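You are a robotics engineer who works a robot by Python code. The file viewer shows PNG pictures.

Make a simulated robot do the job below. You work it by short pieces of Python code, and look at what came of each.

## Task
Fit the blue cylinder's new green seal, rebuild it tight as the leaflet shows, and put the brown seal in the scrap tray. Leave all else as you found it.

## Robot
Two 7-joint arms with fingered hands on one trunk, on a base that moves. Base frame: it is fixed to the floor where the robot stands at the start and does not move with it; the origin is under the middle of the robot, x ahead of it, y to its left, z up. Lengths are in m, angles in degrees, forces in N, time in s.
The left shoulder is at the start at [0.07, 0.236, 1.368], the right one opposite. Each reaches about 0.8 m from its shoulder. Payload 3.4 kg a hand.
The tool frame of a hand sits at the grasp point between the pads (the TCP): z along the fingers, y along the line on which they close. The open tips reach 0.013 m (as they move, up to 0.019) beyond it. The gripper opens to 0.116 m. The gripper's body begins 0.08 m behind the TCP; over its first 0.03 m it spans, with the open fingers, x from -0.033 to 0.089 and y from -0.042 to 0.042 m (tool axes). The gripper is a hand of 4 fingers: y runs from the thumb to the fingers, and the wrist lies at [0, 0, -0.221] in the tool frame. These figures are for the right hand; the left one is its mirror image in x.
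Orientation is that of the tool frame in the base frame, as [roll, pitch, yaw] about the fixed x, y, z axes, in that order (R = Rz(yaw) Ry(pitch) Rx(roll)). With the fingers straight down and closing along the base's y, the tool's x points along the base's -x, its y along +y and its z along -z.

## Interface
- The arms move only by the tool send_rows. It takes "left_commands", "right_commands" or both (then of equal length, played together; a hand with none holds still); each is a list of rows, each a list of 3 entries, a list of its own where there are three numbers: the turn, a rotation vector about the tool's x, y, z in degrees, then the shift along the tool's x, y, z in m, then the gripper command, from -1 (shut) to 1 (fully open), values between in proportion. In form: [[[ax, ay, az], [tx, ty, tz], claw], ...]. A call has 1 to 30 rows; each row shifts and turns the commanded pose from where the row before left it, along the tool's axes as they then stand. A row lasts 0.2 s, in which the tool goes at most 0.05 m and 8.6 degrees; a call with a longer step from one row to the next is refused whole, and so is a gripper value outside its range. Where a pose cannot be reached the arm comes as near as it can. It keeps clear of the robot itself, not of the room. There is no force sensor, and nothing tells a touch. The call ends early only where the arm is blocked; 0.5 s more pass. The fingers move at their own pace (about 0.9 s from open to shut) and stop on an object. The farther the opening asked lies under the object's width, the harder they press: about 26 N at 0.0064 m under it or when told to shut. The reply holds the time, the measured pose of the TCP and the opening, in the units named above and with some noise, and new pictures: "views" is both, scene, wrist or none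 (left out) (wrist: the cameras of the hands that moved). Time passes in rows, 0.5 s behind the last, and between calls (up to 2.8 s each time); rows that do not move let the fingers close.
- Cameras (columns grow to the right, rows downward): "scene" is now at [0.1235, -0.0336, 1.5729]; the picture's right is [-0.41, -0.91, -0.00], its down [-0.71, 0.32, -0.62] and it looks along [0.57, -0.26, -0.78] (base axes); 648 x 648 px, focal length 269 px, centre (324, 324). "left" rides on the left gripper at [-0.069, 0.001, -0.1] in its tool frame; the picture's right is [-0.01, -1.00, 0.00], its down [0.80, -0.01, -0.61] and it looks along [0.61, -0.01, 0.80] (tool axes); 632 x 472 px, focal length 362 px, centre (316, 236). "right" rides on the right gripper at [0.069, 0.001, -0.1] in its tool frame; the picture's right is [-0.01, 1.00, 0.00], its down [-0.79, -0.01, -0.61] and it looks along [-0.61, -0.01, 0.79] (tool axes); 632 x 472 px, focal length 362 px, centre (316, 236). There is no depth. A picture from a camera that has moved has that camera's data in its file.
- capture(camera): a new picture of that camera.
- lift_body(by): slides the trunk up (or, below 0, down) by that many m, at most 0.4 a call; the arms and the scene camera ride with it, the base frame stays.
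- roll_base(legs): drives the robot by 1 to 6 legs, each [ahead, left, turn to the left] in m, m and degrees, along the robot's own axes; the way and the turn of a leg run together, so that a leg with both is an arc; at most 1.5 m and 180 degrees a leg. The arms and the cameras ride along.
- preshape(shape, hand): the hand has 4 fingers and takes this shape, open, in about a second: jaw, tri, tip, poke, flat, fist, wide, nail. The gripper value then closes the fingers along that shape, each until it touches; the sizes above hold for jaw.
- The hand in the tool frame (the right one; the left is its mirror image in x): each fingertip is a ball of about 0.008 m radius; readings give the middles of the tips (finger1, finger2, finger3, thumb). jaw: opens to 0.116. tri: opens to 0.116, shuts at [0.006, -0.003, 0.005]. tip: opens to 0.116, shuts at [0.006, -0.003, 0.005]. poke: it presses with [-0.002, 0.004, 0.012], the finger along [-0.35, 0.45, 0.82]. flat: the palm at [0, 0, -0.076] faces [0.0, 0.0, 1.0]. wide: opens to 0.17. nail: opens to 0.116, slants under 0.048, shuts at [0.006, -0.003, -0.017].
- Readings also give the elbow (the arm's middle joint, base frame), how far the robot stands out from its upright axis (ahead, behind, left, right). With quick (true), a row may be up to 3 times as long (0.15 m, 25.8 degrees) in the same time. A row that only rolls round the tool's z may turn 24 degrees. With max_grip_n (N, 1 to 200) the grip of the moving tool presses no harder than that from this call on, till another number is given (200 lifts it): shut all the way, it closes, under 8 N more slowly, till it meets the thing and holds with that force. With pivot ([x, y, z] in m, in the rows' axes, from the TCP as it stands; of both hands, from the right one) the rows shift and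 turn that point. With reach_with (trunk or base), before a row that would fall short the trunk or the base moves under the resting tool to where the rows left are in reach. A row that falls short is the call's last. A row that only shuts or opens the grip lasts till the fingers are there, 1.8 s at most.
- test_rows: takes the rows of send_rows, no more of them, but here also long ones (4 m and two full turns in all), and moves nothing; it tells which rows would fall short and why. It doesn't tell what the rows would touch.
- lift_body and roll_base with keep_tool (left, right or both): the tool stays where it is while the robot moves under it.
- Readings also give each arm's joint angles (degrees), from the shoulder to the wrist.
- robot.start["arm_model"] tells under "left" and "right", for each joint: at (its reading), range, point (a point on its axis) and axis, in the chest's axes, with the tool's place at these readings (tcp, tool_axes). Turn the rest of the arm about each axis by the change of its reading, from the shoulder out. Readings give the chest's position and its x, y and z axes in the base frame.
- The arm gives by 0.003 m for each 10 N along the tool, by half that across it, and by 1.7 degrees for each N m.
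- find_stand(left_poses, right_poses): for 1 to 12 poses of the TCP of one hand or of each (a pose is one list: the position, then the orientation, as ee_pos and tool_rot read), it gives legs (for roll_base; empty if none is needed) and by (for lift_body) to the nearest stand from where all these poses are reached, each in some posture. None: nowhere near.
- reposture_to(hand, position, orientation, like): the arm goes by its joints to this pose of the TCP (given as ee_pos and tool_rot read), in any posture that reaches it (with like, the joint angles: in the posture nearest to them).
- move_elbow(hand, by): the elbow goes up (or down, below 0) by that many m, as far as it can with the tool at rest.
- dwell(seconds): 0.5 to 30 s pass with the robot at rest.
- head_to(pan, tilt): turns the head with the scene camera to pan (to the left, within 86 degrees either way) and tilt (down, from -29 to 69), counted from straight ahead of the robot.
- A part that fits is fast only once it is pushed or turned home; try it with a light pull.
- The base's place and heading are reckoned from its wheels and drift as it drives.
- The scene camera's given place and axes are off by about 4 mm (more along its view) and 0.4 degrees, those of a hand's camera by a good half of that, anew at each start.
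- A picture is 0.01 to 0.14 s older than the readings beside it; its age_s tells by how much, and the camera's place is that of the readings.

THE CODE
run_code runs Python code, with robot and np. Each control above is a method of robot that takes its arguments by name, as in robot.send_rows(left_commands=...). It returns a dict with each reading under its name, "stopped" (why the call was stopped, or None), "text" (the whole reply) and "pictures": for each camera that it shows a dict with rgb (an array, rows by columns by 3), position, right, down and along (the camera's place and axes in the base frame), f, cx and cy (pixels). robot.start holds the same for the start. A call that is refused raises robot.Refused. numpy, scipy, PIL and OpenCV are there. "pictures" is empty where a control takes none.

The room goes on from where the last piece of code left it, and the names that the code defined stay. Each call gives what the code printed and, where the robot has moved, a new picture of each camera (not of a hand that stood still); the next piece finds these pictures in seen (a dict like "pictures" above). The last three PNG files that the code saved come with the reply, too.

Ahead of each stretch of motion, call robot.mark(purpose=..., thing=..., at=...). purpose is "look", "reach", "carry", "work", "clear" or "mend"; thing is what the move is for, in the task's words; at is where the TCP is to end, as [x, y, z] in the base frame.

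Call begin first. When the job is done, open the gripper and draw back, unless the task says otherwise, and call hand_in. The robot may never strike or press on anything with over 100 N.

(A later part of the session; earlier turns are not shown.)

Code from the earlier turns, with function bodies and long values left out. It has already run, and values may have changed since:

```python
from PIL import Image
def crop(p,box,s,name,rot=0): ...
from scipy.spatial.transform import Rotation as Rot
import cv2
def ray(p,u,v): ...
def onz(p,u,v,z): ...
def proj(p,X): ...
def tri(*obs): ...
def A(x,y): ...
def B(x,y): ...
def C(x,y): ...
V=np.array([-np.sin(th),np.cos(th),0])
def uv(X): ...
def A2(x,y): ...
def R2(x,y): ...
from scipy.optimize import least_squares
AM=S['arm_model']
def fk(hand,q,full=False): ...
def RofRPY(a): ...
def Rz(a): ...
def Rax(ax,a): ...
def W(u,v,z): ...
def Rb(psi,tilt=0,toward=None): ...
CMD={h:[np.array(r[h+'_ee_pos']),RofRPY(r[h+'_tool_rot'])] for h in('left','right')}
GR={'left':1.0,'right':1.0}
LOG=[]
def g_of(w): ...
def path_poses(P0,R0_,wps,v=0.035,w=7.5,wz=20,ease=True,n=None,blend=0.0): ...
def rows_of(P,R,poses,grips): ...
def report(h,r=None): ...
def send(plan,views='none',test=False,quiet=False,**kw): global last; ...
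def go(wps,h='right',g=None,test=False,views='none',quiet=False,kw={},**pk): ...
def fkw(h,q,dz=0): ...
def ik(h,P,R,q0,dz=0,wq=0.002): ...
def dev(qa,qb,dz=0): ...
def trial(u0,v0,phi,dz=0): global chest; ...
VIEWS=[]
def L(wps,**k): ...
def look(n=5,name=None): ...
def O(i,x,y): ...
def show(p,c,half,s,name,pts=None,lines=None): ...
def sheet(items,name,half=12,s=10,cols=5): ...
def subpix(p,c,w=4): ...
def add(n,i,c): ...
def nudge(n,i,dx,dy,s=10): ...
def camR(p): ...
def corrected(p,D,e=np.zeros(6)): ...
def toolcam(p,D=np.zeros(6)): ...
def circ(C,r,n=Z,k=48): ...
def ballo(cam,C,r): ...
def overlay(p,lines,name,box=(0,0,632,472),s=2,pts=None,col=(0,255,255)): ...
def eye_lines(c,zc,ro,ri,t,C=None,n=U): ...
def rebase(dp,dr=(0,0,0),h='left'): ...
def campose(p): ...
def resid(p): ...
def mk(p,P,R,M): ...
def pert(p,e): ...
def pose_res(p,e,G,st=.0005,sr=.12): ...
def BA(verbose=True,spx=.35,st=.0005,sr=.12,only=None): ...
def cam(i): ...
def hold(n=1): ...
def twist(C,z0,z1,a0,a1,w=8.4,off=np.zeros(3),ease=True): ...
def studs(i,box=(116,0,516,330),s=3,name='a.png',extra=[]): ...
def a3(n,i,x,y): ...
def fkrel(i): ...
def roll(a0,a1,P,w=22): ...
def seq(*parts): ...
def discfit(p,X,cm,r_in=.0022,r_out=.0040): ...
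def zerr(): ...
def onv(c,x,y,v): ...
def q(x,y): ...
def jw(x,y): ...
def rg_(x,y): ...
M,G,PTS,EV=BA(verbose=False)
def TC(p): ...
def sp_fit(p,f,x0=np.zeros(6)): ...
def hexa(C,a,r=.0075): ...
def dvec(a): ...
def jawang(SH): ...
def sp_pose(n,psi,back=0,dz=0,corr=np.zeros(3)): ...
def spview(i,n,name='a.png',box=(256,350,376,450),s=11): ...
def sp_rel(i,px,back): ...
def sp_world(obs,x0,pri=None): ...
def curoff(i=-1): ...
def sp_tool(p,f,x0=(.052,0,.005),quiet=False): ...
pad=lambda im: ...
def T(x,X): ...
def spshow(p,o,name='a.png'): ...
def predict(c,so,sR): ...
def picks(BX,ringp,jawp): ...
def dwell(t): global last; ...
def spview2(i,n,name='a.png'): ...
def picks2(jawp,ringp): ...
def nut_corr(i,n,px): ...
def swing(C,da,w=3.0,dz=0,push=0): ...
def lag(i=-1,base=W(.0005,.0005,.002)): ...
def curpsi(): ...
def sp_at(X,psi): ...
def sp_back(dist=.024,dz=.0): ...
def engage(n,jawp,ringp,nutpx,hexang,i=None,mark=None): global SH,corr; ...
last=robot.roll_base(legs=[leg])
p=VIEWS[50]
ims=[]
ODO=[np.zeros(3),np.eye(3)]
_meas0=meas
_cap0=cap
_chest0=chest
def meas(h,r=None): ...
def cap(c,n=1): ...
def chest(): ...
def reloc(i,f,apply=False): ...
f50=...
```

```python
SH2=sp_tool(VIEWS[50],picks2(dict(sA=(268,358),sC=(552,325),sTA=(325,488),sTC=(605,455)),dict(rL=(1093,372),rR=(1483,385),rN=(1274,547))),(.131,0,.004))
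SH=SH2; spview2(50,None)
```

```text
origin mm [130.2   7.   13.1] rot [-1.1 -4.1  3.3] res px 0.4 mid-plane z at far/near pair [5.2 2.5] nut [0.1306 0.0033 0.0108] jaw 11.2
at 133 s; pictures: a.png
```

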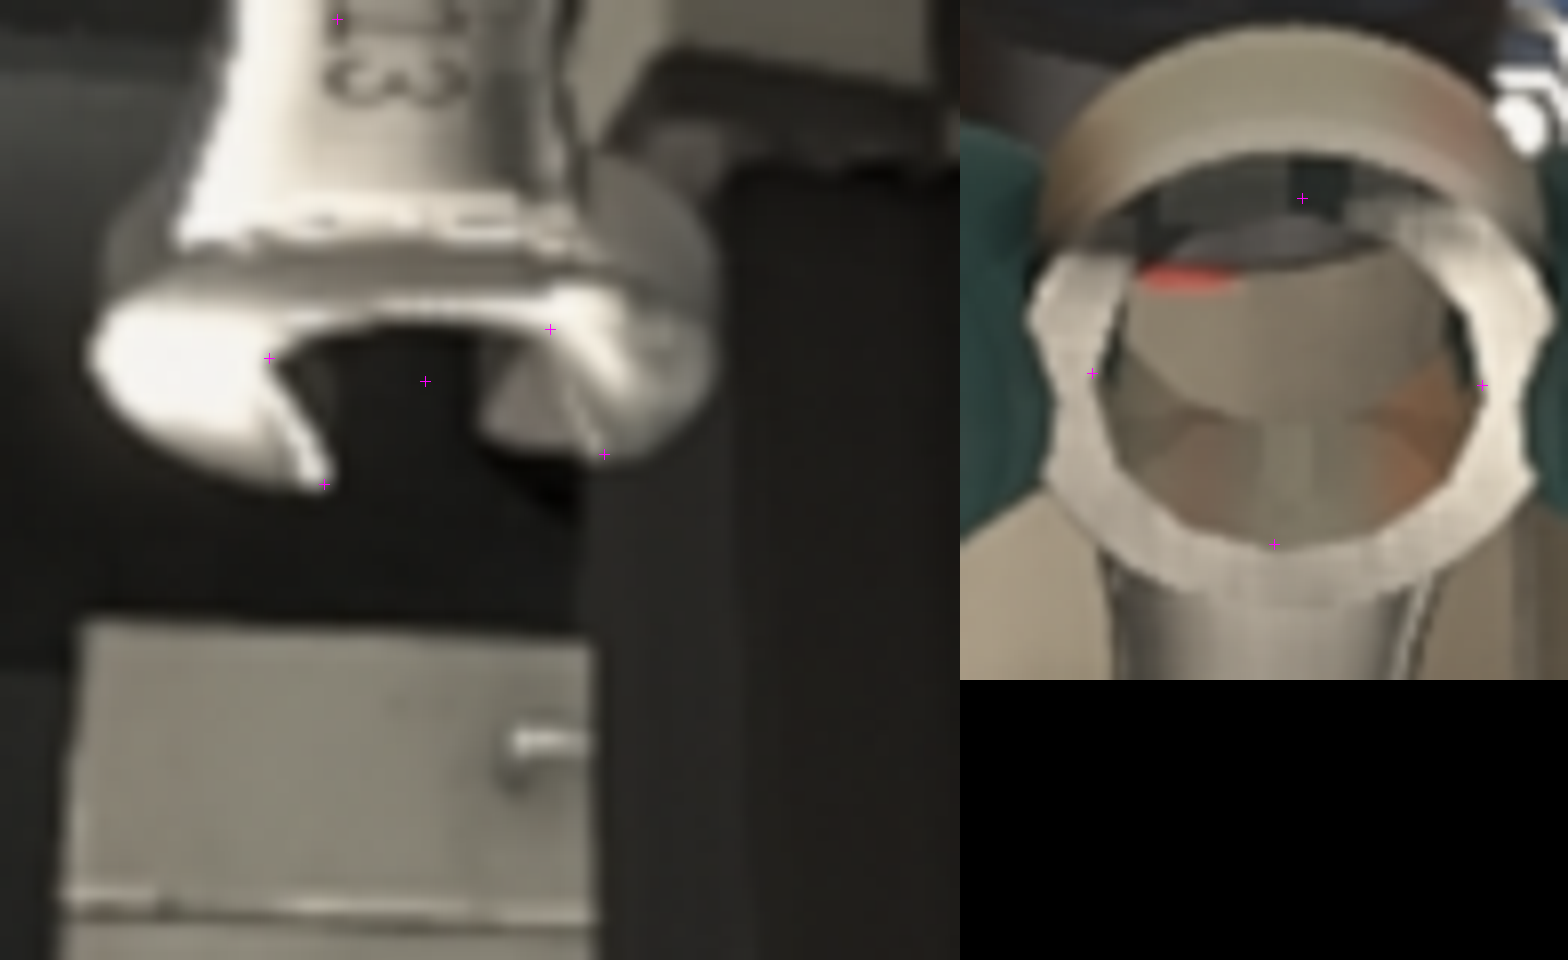

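```python
psi=-90-jawang(SH); t=sp_pose('FR',psi,.025,.0025)
robot.mark(purpose='reach',thing='front-right flange nut, with the spanner',at=t[0].tolist())
wps=[(W(.675,-.58,1.205),Rb(-65)),(W(.635,-.645,1.15),Rb(-98)),t]
poses=path_poses(*CMD['left'],wps,v=.032,w=8.4,blend=1.0)
print([ (uv(P+R@SH['nut'])).round(3).tolist() for P,R in poses])
tt=send(seq((poses,GR['left'])),test=True)
```

```text
[[0.547, -0.462, 1.208], [0.547, -0.459, 1.207], [0.551, -0.455, 1.205], [0.557, -0.452, 1.203], [0.565, -0.45, 1.202], [0.576, -0.449, 1.2], [0.589, -0.45, 1.198], [0.604, -0.454, 1.196], [0.618, -0.459, 1.192], [0.629, -0.468, 1.183], [0.637, -0.48, 1.169], [0.646, -0.495, 1.155], [0.655, -0.509, 1.138], [0.652, -0.513, 1.115], [0.646, -0.511, 1.09], [0.644, -0.509, 1.076]]
every row is in reach
left fingertips at the last pose, as now bent (base frame): [[0.464, -0.779, 1.085], [0.479, -0.744, 1.085], [0.458, -0.735, 1.084], [0.438, -0.768, 1.084]]
at 133 s; pictures: scene
```

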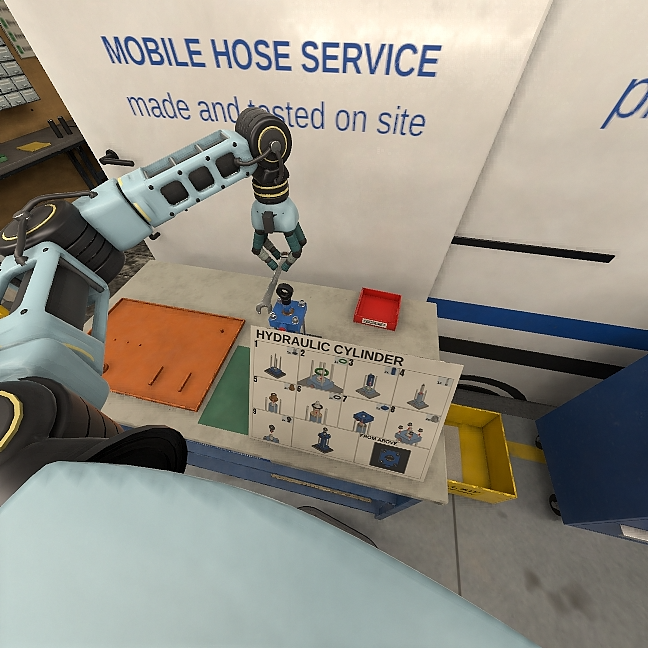

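```python
send(seq((poses,GR['left']),([poses[-1]]*1,GR['left'])))
p=look(6); lag(); spview2(len(VIEWS)-1,'FR')
```

```text
left uvz [ 0.6148 -0.6391  1.0889] err mm [-0.2 -2.4  1.8] rot err [-0.59  0.15  0.06] w 0.011 q [76.4, 34.9, -83.3, 95.2, -101.1, 89.3, -119.3] chest z 1.3718 
view 51
lag in tool mm [-3.5 -0.6  0.2] tips [ 12.1  13.3 -12.7 -13.2]
at 138 s; pictures: scene, left, a.png
```

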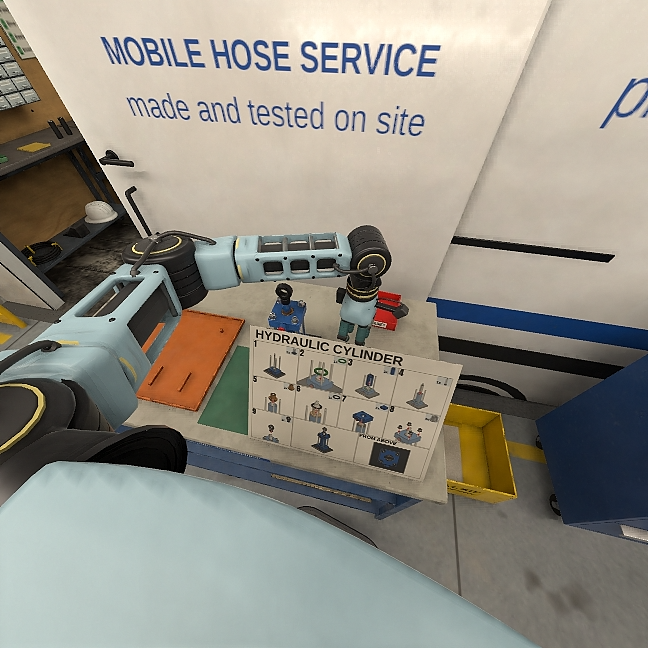

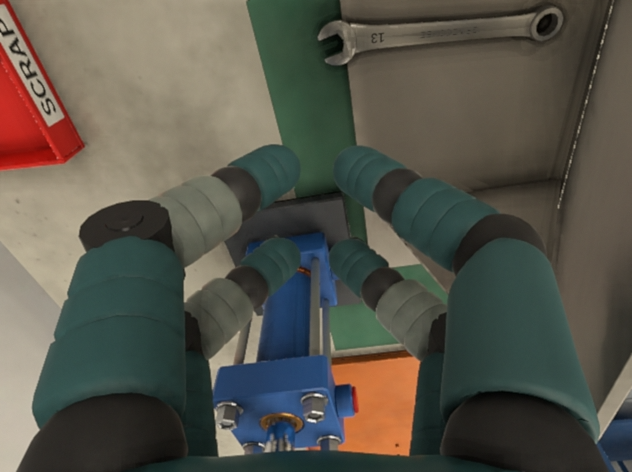

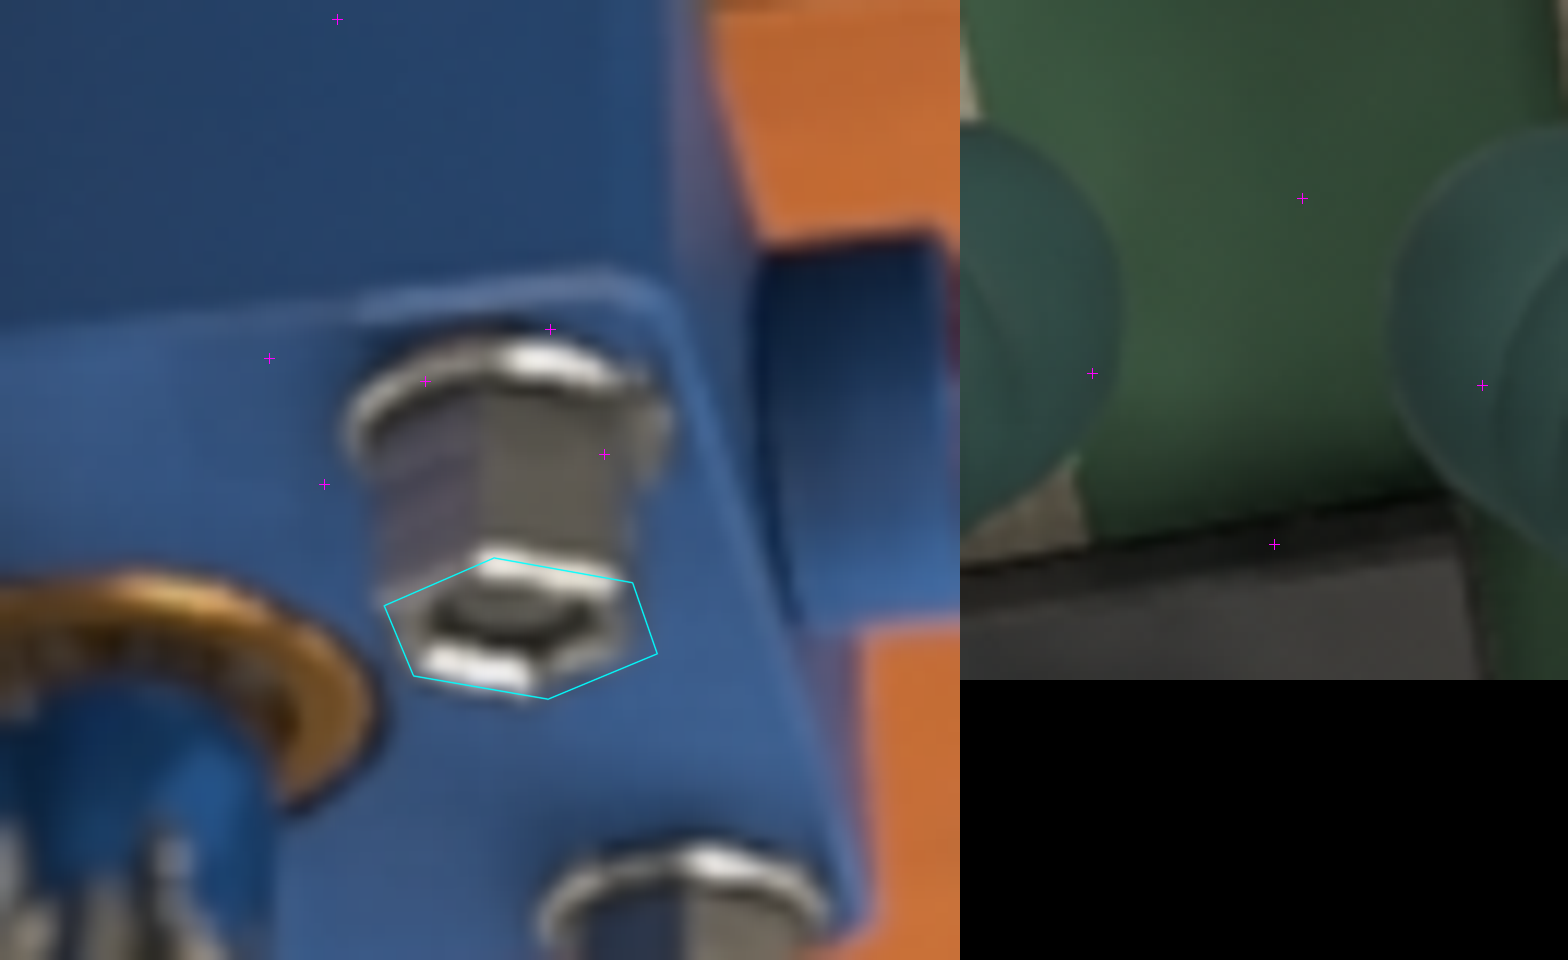

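```python
p=VIEWS[51]; Image.fromarray(p['rgb']).resize((1264,944),Image.LANCZOS).save('a.png')
overlay(cam(51),[], 'b.png',(300,0,600,90),5)
studs(51,(180,330,400,472),6,'c.png')
print(uv(campose(p)[0]),uv(p['meas'][0]),uv(p['cmd'][0]))
print(last['text'])
```

```text
[ 0.6137 -0.6401  1.0888] [ 0.6148 -0.6391  1.0889] [ 0.615  -0.6368  1.0871]
time_s: 138.1
left_ee_pos: [0.4596, -0.7573, 1.0889]
left_tool_rot: [179.9, 0.6, 66.3]
left_grip_width: 0.011
left_shape: jaw
left_fingertips: [[-0.019, 0.0121, 0.005], [0.0184, 0.0133, 0.004], [0.0183, -0.0127, 0.0039], [-0.0179, -0.0132, 0.004]]
left_joint angles: [76.4, 34.9, -83.3, 95.2, -101.1, 89.3, -119.3]
left_elbow: [0.3992, -0.4555, 1.3189]
right_ee_pos: [0.116, -1.2676, 1.2749]
right_tool_rot: [179.7, -0.2, -172.1]
right_grip_width: 0.1163
right_shape: jaw
right_fingertips: [[0.0185, 0.0661, 0.0047], [-0.0195, 0.065, 0.0043], [-0.0192, -0.0663, 0.0053], [0.0196, -0.0657, 0.0044]]
right_joint angles: [117.9, -15.1, 96.1, 97.9, 63.0, 88.1, -23.4]
right_elbow: [0.1679, -0.9693, 1.4957]
left joints allow a turn about the tool's z of: [50.0, -300.0]
trunk travel left (down, up): [-0.879, 0.061]
robot x, y, heading: [-0.0351, -0.6591, -25.2]
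stands out: [0.54, 0.263, 0.435, 0.566]
chest position: [-0.029, -0.6641, 1.3718]
chest axes: [[0.908, -0.4189, -0.0031], [0.4189, 0.908, 0.0002], [0.0027, -0.0015, 1.0]]
head pan, tilt: [25.0, 49.9]
at 138 s; pictures: a.png, b.png, c.png
```

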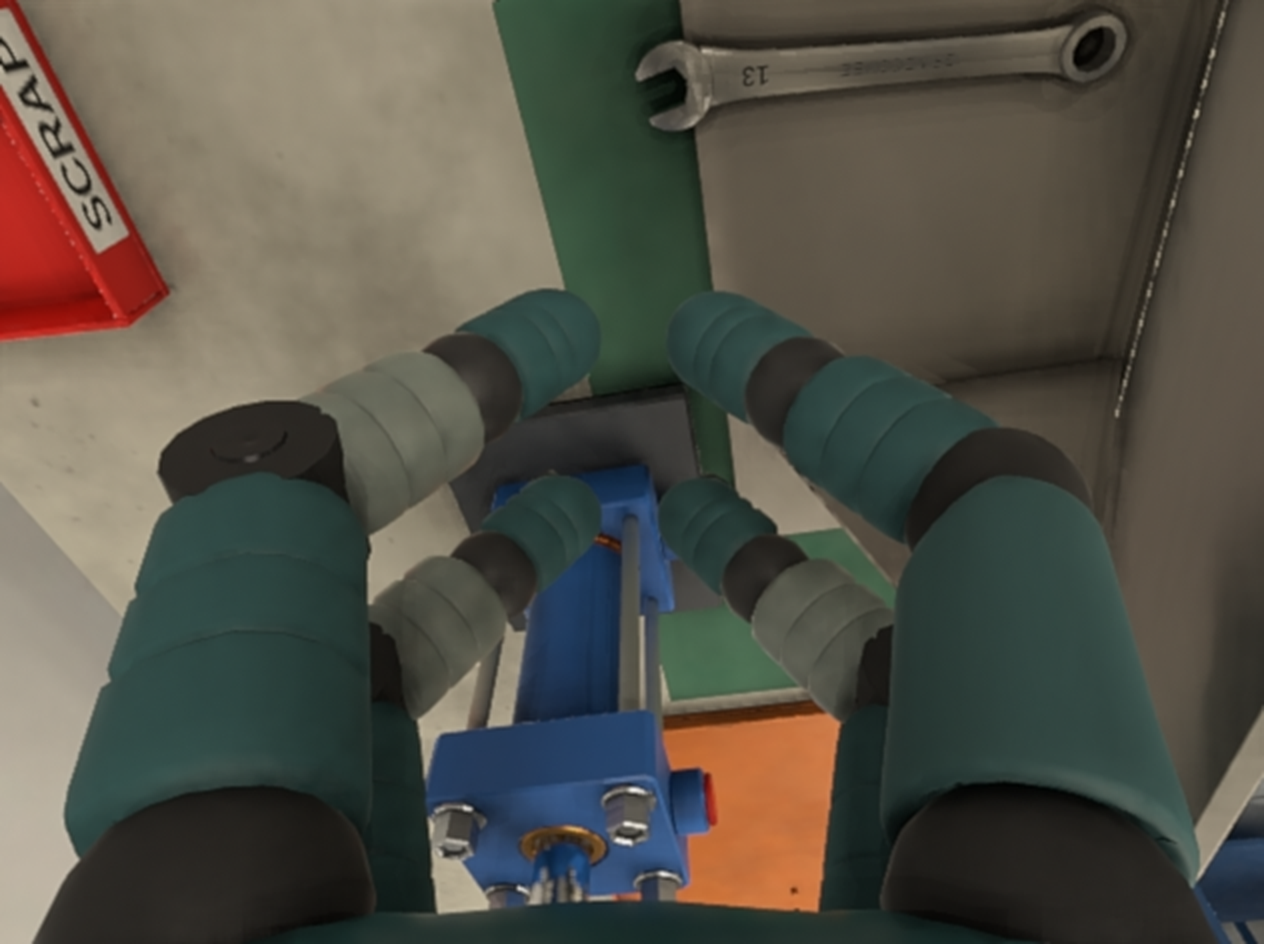

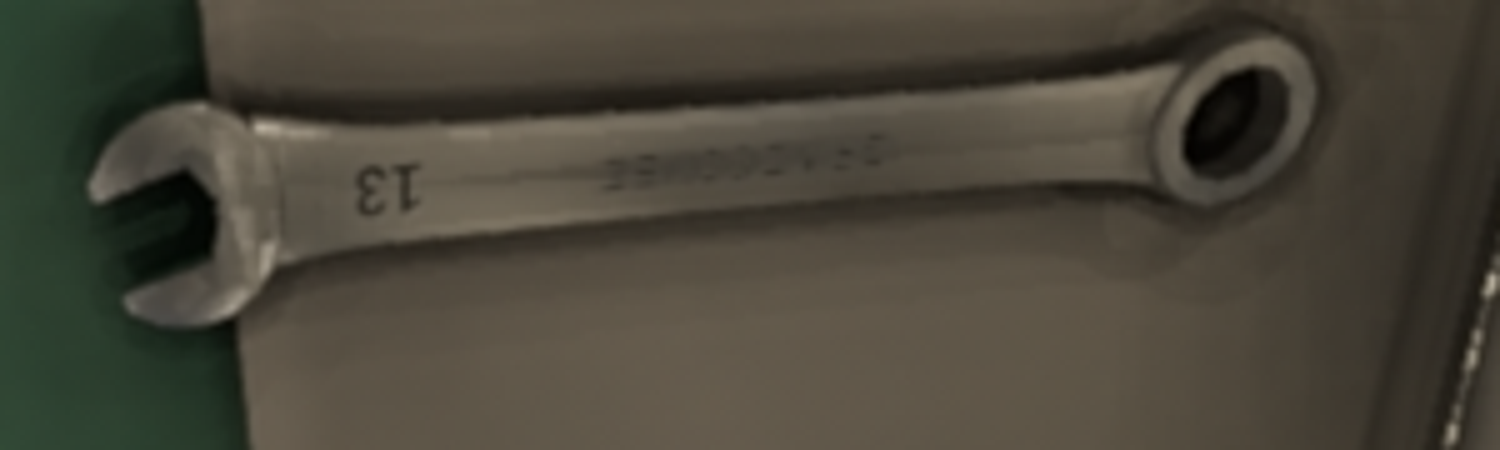

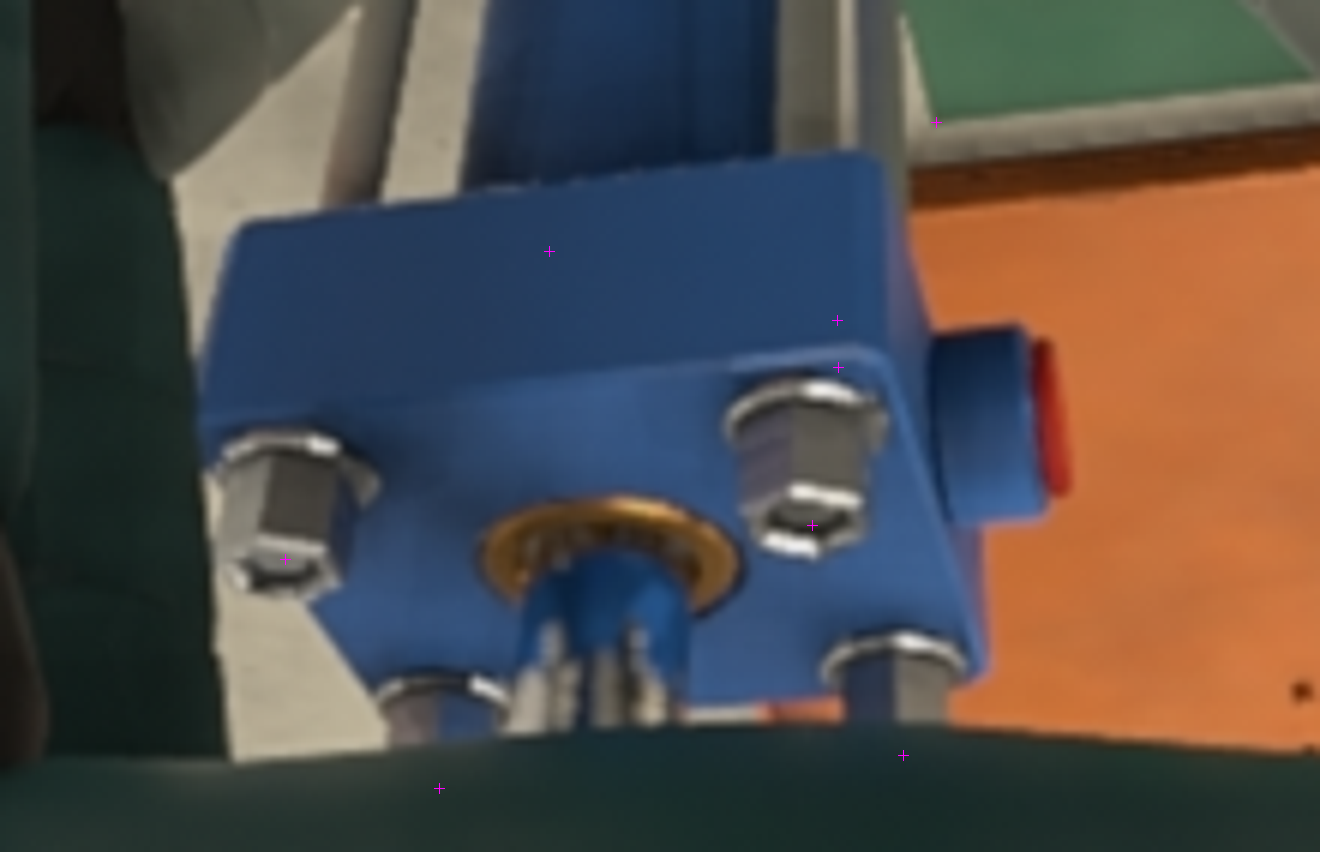

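```python
p=cap('left',8); print(uv(campose(p)[0]), np.degrees(Rot.from_matrix(campose(p)[1]@CMD['left'][1].T).as_rotvec()))
p.update({k:VIEWS[51][k] for k in('cmd','meas','q','w','tips')}); p['load']=5; VIEWS.append(p)
c=cam(52); print(uv(c['P']))
pk=dict(sA=(300+188/5,168/5),sC=(300+207/5,258/5),sTA=(300+92/5,200/5),sTC=(300+125/5,297/5),rc=(300+1237/5,119/5),s1=(300+418/5,163/5))
for z in(.888,.892,.896):
    print(z,{k:uv(onz(c,*v,z)).round(4)[:2].tolist() for k,v in pk.items()})
# foot plate edge, leaflet bottom
for n,q,z in [('foot edge',(341,10),.885),('foot edge2',(354,130),.885),('mat edge',(250,10),.881),('bottom',(612,5),.886),('bottom2',(563,178),.886),('gusset',(470,191),.886)]: print(n,uv(onz(c,*q,z)))
print(AM['left']['range'])
```

```text
[ 0.6137 -0.6401  1.0888] [-0.419  0.138 -0.033]
[ 0.6143 -0.6394  1.0888]
0.888 {'sA': [0.5934, -0.6649], 'sC': [0.5924, -0.6526], 'sTA': [0.608, -0.6634], 'sTC': [0.6054, -0.6496], 'rc': [0.4442, -0.6431], 's1': [0.5604, -0.6593]}
0.892 {'sA': [0.5935, -0.6654], 'sC': [0.5925, -0.6533], 'sTA': [0.6079, -0.664], 'sTC': [0.6054, -0.6503], 'rc': [0.4463, -0.644], 's1': [0.5609, -0.6599]}
0.896 {'sA': [0.5936, -0.666], 'sC': [0.5926, -0.654], 'sTA': [0.6078, -0.6646], 'sTC': [0.6053, -0.6511], 'rc': [0.4484, -0.6448], 's1': [0.5615, -0.6606]}
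foot edge [ 0.5888 -0.6787  0.885 ]
foot edge2 [ 0.5905 -0.5897  0.885 ]
mat edge [ 0.6532 -0.6904  0.881 ]
bottom [ 0.4007 -0.6464  0.886 ]
bottom2 [ 0.4051 -0.5087  0.886 ]
gusset [ 0.4892 -0.5104  0.886 ]
[[-66.0, 170.0], [-23.0, 147.0], [-147.0, 147.0], [2.0, 144.0], [-164.0, 164.0], [-115.0, 115.0], [-172.0, 172.0]]
at 138 s; pictures: none, as the robot has not moved
```

```python
def contact(idx,name,cols=4,s=.62):
    ims=[]
    for i in idx:
        im=np.array(Image.fromarray(VIEWS[i]['rgb']).resize((int(632*s),int(472*s)),Image.LANCZOS))
        cv2.putText(im,f"{i} z{VIEWS[i]['cmd'][0][2]:.4f} w{VIEWS[i].get('w',0)}",(3,16),cv2.FONT_HERSHEY_SIMPLEX,.55,(255,255,0),2); ims.append(im)
    while len(ims)%cols: ims.append(np.zeros_like(ims[0]))
    Image.fromarray(np.vstack([np.hstack(ims[i:i+cols]) for i in range(0,len(ims),cols)])).save(name)
contact(range(18,34),'a.png'); contact(range(34,50),'b.png')
for i in range(18,50): print(i,uv(VIEWS[i]['cmd'][0]),VIEWS[i].get('w'),np.round(np.array(VIEWS[i].get('tips',[[0,0,0]]))[:,1:]*1000,1).tolist())
```

```text
18 [ 0.642 -0.112  0.94 ] 0.0294 [[22.6, -17.1], [23.0, -17.1], [-23.2, -16.8], [-23.0, -17.8]]
19 [ 0.6457 -0.1076  0.8818] 0.023 [[20.5, -17.0], [19.6, -17.6], [-19.2, -17.6], [-18.7, -16.8]]
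20 [ 0.6457 -0.1076  0.8753] 0.0064 [[12.9, -17.1], [13.8, -17.0], [-11.1, -17.2], [-10.8, -16.5]]
21 [ 0.6457 -0.1076  0.8993] 0.0064 [[10.2, -18.7], [9.9, -18.8], [-10.2, -18.9], [-10.5, -18.0]]
22 [ 0.6457 -0.1076  0.9053] 0.0052 [[9.9, -18.5], [10.2, -18.1], [-9.7, -18.6], [-9.4, -19.3]]
23 [ 0.6629 -0.3199  1.0637] 0.0044 [[9.9, -18.5], [10.2, -18.1], [-9.7, -18.6], [-9.3, -17.3]]
24 [ 0.664  -0.3404  1.0601] 0.0001 [[2.7, -22.7], [3.9, -19.7], [-5.3, -16.9], [-5.3, -16.7]]
25 [ 0.664  -0.3404  1.0601] 0.0001 [[2.7, -22.7], [3.9, -19.7], [-5.3, -16.9], [-5.3, -16.7]]
26 [ 0.535 -0.301  0.945] 0.0351 [[25.0, 4.6], [25.0, 4.9], [-25.4, 4.9], [-26.3, 4.0]]
27 [ 0.5345 -0.3004  0.8934] 0.0225 [[18.7, 4.1], [18.1, 4.6], [-17.2, 4.0], [-18.7, 5.3]]
28 [ 0.5345 -0.3004  0.9228] 0.0 [[5.8, 5.1], [6.2, 3.8], [-5.6, 3.3], [-6.3, 5.2]]
29 [ 0.5341 -0.3005  0.8921] 0.0203 [[17.7, 4.2], [18.9, 5.1], [-17.1, 5.4], [-17.7, 5.3]]
30 [ 0.5341 -0.3005  0.8921] 0.0149 [[12.6, 2.9], [12.5, 3.8], [-13.3, 3.6], [-11.8, 2.7]]
31 [ 0.5341 -0.3005  0.9171] 0.0114 [[5.2, 1.2], [8.6, 2.0], [-7.3, 0.9], [-6.3, 1.0]]
32 [ 0.5341 -0.3005  0.9171] 0.0114 [[5.2, 1.2], [8.6, 2.0], [-7.3, 0.9], [-6.3, 1.0]]
33 [ 0.549  -0.301   0.8955] 0.0239 [[18.6, 4.8], [19.0, 4.0], [-19.0, 4.8], [-20.2, 4.8]]
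34 [ 0.549 -0.235  0.945] 0.034 [[25.2, 5.0], [24.7, 4.2], [-25.4, 5.6], [-25.0, 4.4]]
35 [ 0.5422 -0.2204  0.912 ] 0.0389 [[28.0, 4.6], [28.1, 4.3], [-27.9, 6.0], [-28.0, 5.1]]
36 [ 0.5302 -0.2201  0.912 ] 0.0395 [[28.0, 4.6], [28.1, 4.3], [-27.9, 6.0], [-28.0, 5.1]]
37 [ 0.5184 -0.2477  0.912 ] 0.0395 [[28.0, 4.6], [28.1, 4.3], [-27.9, 6.0], [-28.0, 5.1]]
38 [ 0.5371 -0.2209  0.9054] 0.0316 [[24.1, 4.4], [24.2, 5.2], [-23.9, 4.6], [-23.6, 5.0]]
39 [ 0.5371 -0.2209  0.9054] 0.0159 [[14.0, 4.1], [12.9, 3.3], [-9.9, 2.6], [-14.3, 4.0]]
40 [ 0.5371 -0.2209  0.9354] 0.0163 [[14.0, 4.1], [12.9, 3.3], [-9.9, 2.6], [-15.1, 3.5]]
41 [ 0.5371 -0.2209  0.9354] 0.016 [[14.0, 4.1], [11.9, 3.1], [-10.4, 2.9], [-15.1, 3.5]]
42 [ 0.6732 -0.2754  1.0776] 0.016 [[12.9, 4.1], [11.9, 3.1], [-11.0, 3.2], [-15.1, 4.3]]
43 [ 0.6734 -0.2989  1.0767] 0.016 [[12.9, 4.1], [11.9, 3.1], [-11.0, 3.2], [-15.8, 3.8]]
44 [ 0.6394 -0.2957  1.0772] 0.0162 [[11.9, 3.3], [11.9, 3.1], [-11.0, 3.2], [-16.8, 3.9]]
45 [ 0.6057 -0.3014  1.0772] 0.0155 [[12.9, 3.4], [11.9, 3.1], [-11.0, 3.2], [-16.3, 3.6]]
46 [ 0.5652 -0.3221  1.0772] 0.0157 [[12.9, 3.4], [11.9, 3.1], [-11.0, 3.2], [-16.3, 3.6]]
47 [ 0.7306 -0.275   1.0759] 0.0158 [[12.9, 3.4], [11.9, 3.1], [-11.0, 3.2], [-16.3, 3.6]]
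48 [ 0.7322 -0.2985  1.0814] 0.0155 [[12.9, 3.4], [11.9, 3.1], [-11.2, 2.8], [-15.7, 3.6]]
49 [ 0.6318 -0.3152  1.0797] 0.0156 [[11.9, 3.8], [11.9, 3.1], [-10.3, 3.5], [-15.9, 4.7]]
at 138 s; pictures: a.png, b.png
```

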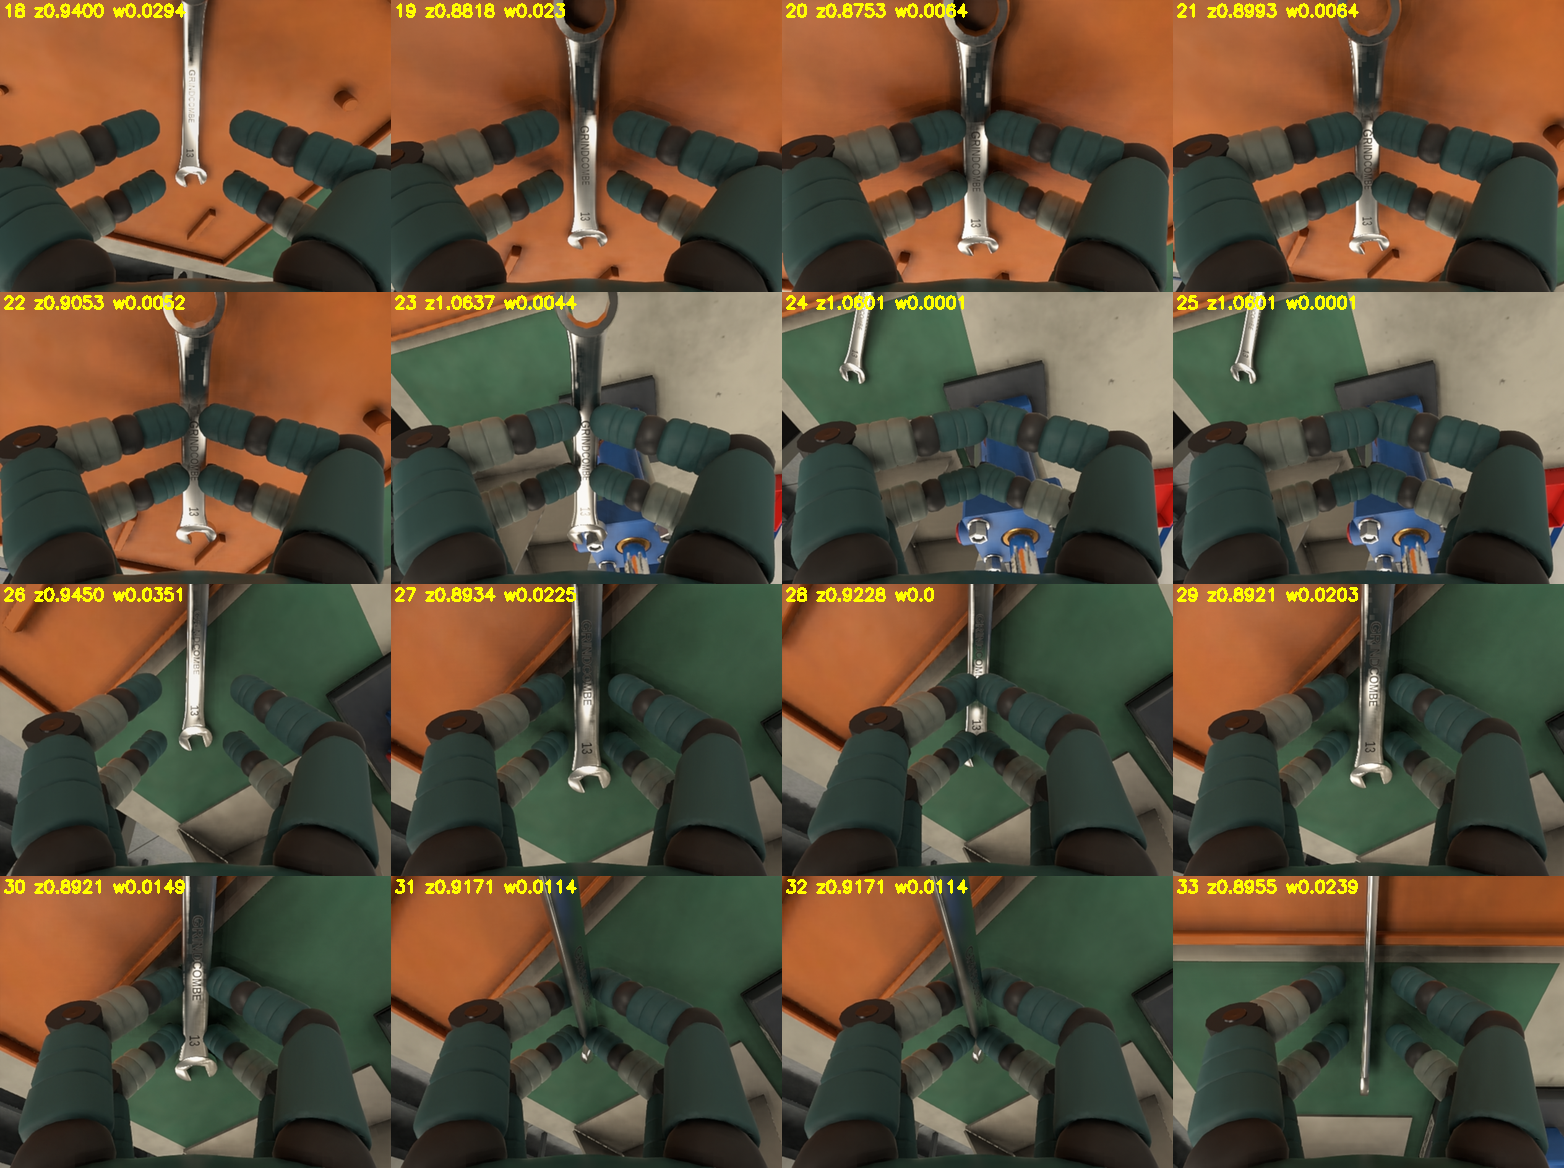

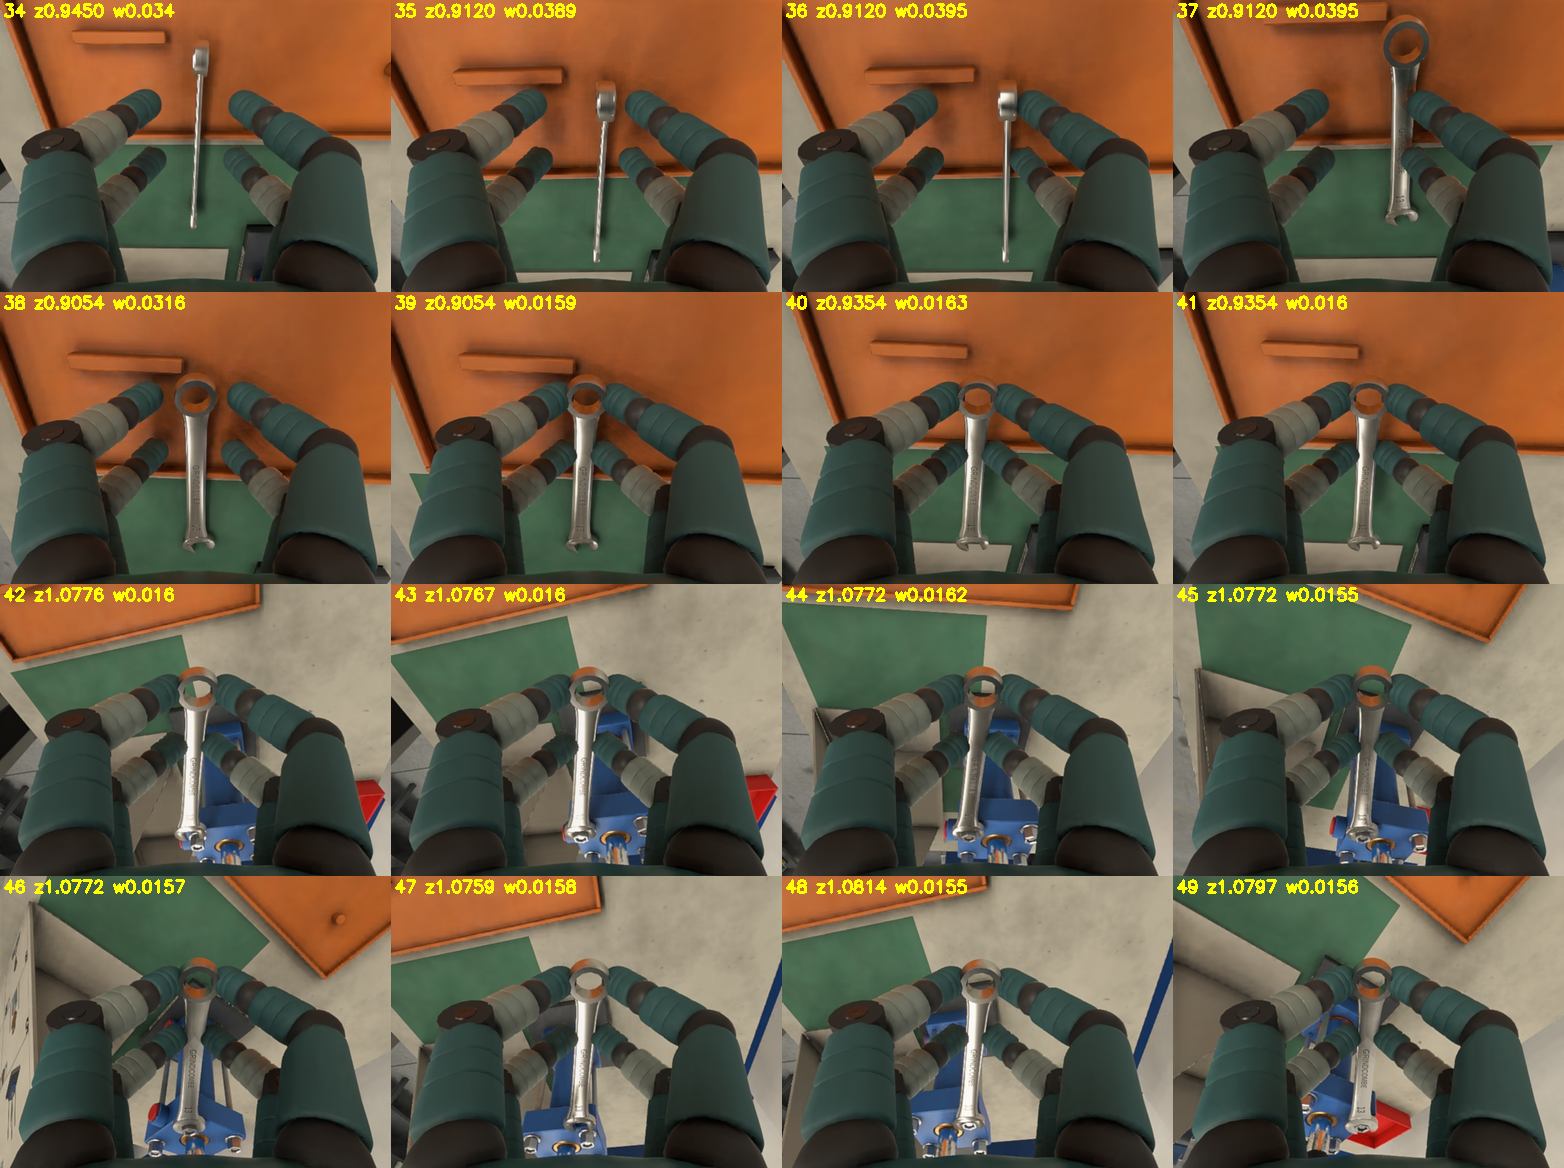

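```python
def segdist_edge(A,B,edge=(.549,1.147),vr=(-.84,-.42)):
    ts=np.linspace(0,1,40)[:,None]; Pp=np.array([uv(x) for x in A+(B-A)*ts])
    dv=np.maximum(0,np.maximum(vr[0]-Pp[:,1],Pp[:,1]-vr[1]))
    # distance to the leaning sheet
    a=np.array([.40,.881]); b=np.array(edge); q=Pp[:,[0,2]]; t=np.clip((q-a)@(b-a)/((b-a)@(b-a)),0,1)
    d=np.linalg.norm(q-(a+t[:,None]*(b-a)),axis=1); return np.hypot(d,dv).min()
def armclear(q,dz=0,sh=np.zeros(3)):
    P,R,pts=fkw('left',q,dz); pts=pts+sh; P=P+sh; wr=P-R[:,2]*.221
    return segdist_edge(pts[3],wr),segdist_edge(wr,P-R[:,2]*.1),pts
q=np.array(last['left_joint angles']); P,R,pts=fkw('left',q); print([uv(x).round(3).tolist() for x in pts],uv(P))
def best(P,R,sh,dz=0):
    rg=np.array(AM['left']['range']); out=[]
    for ez in(1.2,1.25,1.3,1.35,1.45):
        def f(q):
            p,Rr,pts=fkw('left',q,dz)
            return np.r_[(p+sh-P)*1000,np.degrees(Rot.from_matrix(Rr@R.T).as_rotvec())*3,(pts[3][2]-ez)*3]
        s=least_squares(f,[70,60,-100,70,-70,80,-30],bounds=(rg[:,0]+2,rg[:,1]-2)); a,b,pts=armclear(s.x,dz,sh)
        out.append((round(pts[3][2],3),round(a,3),round(np.linalg.norm(s.fun[:6]),1),s.x.round().astype(int).tolist()))
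    return out
for dv in(0,-.1,-.2):
    for name,P,R in[('hook15',W(.60,-.66,.90),Rb(-6,15,174)),('hook25',W(.60,-.66,.90),Rb(-6,25,174)),('end',W(.72,-.66,.895),Rb(-6,-8,174)),('nail',W(.66,-.66,.872),Rb(-6))]:
        o=best(P,R,V*dv); print(dv,name,[x[:3] for x in o],o[-1][3])
```

```text
[[0.219, -0.502, 1.372], [0.233, -0.436, 1.372], [0.307, -0.404, 1.356], [0.49, -0.356, 1.318], [0.547, -0.439, 1.312], [0.612, -0.635, 1.312], [0.612, -0.636, 1.257]] [ 0.6117 -0.6375  1.0903]
0 hook15 [(np.float64(1.2), np.float64(0.01), np.float64(0.0)), (np.float64(1.25), np.float64(0.039), np.float64(0.0)), (np.float64(1.3), np.float64(0.059), np.float64(0.0)), (np.float64(1.315), np.float64(0.063), np.float64(0.0)), (np.float64(1.315), np.float64(0.063), np.float64(0.0))] [83, 1, -145, 50, -41, 57, -54]
0 hook25 [(np.float64(1.244), np.float64(0.033), np.float64(1.8)), (np.float64(1.244), np.float64(0.033), np.float64(1.8)), (np.float64(1.244), np.float64(0.033), np.float64(1.8)), (np.float64(1.244), np.float64(0.033), np.float64(1.8)), (np.float64(1.244), np.float64(0.033), np.float64(1.8))] [62, -7, -92, 11, -87, 85, -66]
0 end [(np.float64(1.203), np.float64(0.016), np.float64(0.0)), (np.float64(1.25), np.float64(0.047), np.float64(0.0)), (np.float64(1.289), np.float64(0.066), np.float64(0.0)), (np.float64(1.289), np.float64(0.066), np.float64(0.0)), (np.float64(1.289), np.float64(0.066), np.float64(0.0))] [77, -2, -145, 34, -53, 45, -53]
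0 nail [(np.float64(1.2), np.float64(0.001), np.float64(0.0)), (np.float64(1.25), np.float64(0.031), np.float64(0.0)), (np.float64(1.294), np.float64(0.049), np.float64(0.0)), (np.float64(1.294), np.float64(0.049), np.float64(0.0)), (np.float64(1.294), np.float64(0.049), np.float64(0.0))] [78, 0, -145, 44, -52, 46, -49]
-0.1 hook15 [(np.float64(1.2), np.float64(0.009), np.float64(0.0)), (np.float64(1.25), np.float64(0.037), np.float64(0.0)), (np.float64(1.3), np.float64(0.059), np.float64(0.0)), (np.float64(1.339), np.float64(0.071), np.float64(0.0)), (np.float64(1.339), np.float64(0.071), np.float64(0.0))] [88, 17, -145, 67, -49, 51, -56]
-0.1 hook25 [(np.float64(1.2), np.float64(0.011), np.float64(0.0)), (np.float64(1.25), np.float64(0.044), np.float64(0.0)), (np.float64(1.3), np.float64(0.071), np.float64(0.0)), (np.float64(1.306), np.float64(0.073), np.float64(0.0)), (np.float64(1.306), np.float64(0.073), np.float64(0.0))] [81, 12, -145, 48, -38, 67, -67]
-0.1 end [(np.float64(1.2), np.float64(0.016), np.float64(0.0)), (np.float64(1.25), np.float64(0.047), np.float64(0.0)), (np.float64(1.3), np.float64(0.074), np.float64(0.0)), (np.float64(1.325), np.float64(0.084), np.float64(0.0)), (np.float64(1.325), np.float64(0.084), np.float64(0.0))] [85, 15, -145, 55, -61, 37, -52]
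-0.1 nail [(np.float64(1.2), np.float64(0.002), np.float64(0.0)), (np.float64(1.25), np.float64(0.03), np.float64(0.0)), (np.float64(1.3), np.float64(0.054), np.float64(0.0)), (np.float64(1.321), np.float64(0.061), np.float64(0.0)), (np.float64(1.321), np.float64(0.061), np.float64(0.0))] [84, 16, -145, 62, -61, 39, -50]
-0.2 hook15 [(np.float64(1.2), np.float64(0.004), np.float64(0.0)), (np.float64(1.25), np.float64(0.029), np.float64(0.0)), (np.float64(1.3), np.float64(0.052), np.float64(0.0)), (np.float64(1.347), np.float64(0.069), np.float64(0.0)), (np.float64(1.347), np.float64(0.069), np.float64(0.0))] [90, 33, -145, 73, -57, 51, -62]
-0.2 hook25 [(np.float64(1.2), np.float64(0.007), np.float64(0.0)), (np.float64(1.25), np.float64(0.039), np.float64(0.0)), (np.float64(1.3), np.float64(0.067), np.float64(0.0)), (np.float64(1.32), np.float64(0.077), np.float64(0.0)), (np.float64(1.32), np.float64(0.077), np.float64(0.0))] [84, 26, -145, 57, -44, 64, -73]
-0.2 end [(np.float64(1.2), np.float64(0.012), np.float64(0.0)), (np.float64(1.25), np.float64(0.041), np.float64(0.0)), (np.float64(1.3), np.float64(0.068), np.float64(0.0)), (np.float64(1.334), np.float64(0.084), np.float64(0.0)), (np.float64(1.334), np.float64(0.084), np.float64(0.0))] [87, 30, -145, 62, -64, 34, -60]
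-0.2 nail [(np.float64(1.2), np.float64(0.001), np.float64(0.0)), (np.float64(1.25), np.float64(0.022), np.float64(0.0)), (np.float64(1.3), np.float64(0.047), np.float64(0.0)), (np.float64(1.33), np.float64(0.06), np.float64(0.0)), (np.float64(1.33), np.float64(0.06), np.float64(0.0))] [86, 31, -145, 68, -65, 37, -58]
at 138 s; pictures: none, as the robot has not moved
```

```python
ims=[overlay(VIEWS[i],[],None,(270,0,360,440),3.0) for i in(19,20,21,22,23)]
Image.fromarray(np.hstack(ims)).save('a.png')
for k,(c_,r_) in enumerate(LOG):
    if 60<r_['time_s']<100: print(k,r_['time_s'],uv(c_['left'][0]),r_['left_grip_width'],r_['left_shape'])
```

```text
23 62.2 [ 0.637 -0.112  0.985] 0.1159 jaw
24 66.3 [ 0.642 -0.112  0.94 ] 0.0294 nail
25 67.9 [ 0.6457 -0.1076  0.8818] 0.023 nail
26 68.8 [ 0.6457 -0.1076  0.8753] 0.023 nail
27 69.7 [ 0.6457 -0.1076  0.8753] 0.0064 nail
28 70.9 [ 0.6457 -0.1076  0.8993] 0.0064 nail
29 72.1 [ 0.6457 -0.1076  0.9053] 0.0052 nail
30 74.9 [ 0.6629 -0.3199  1.0637] 0.0044 nail
31 76.6 [ 0.664  -0.3404  1.0601] 0.0001 nail
32 79.7 [ 0.535 -0.301  0.945] 0.0351 jaw
33 81.2 [ 0.5345 -0.3004  0.8934] 0.0225 jaw
34 83.6 [ 0.5345 -0.3004  0.9228] 0.0 jaw
35 86.1 [ 0.5341 -0.3005  0.8921] 0.0203 jaw
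36 87.1 [ 0.5341 -0.3005  0.8921] 0.0149 jaw
37 88.8 [ 0.5341 -0.3005  0.9171] 0.0114 jaw
38 93.3 [ 0.549  -0.301   0.8955] 0.0239 jaw
39 95.0 [ 0.549 -0.235  0.945] 0.034 jaw
40 95.9 [ 0.5422 -0.2204  0.912 ] 0.0389 jaw
41 97.4 [ 0.5302 -0.2201  0.912 ] 0.0395 jaw
42 99.0 [ 0.5184 -0.2477  0.912 ] 0.0395 jaw
at 138 s; pictures: a.png
```

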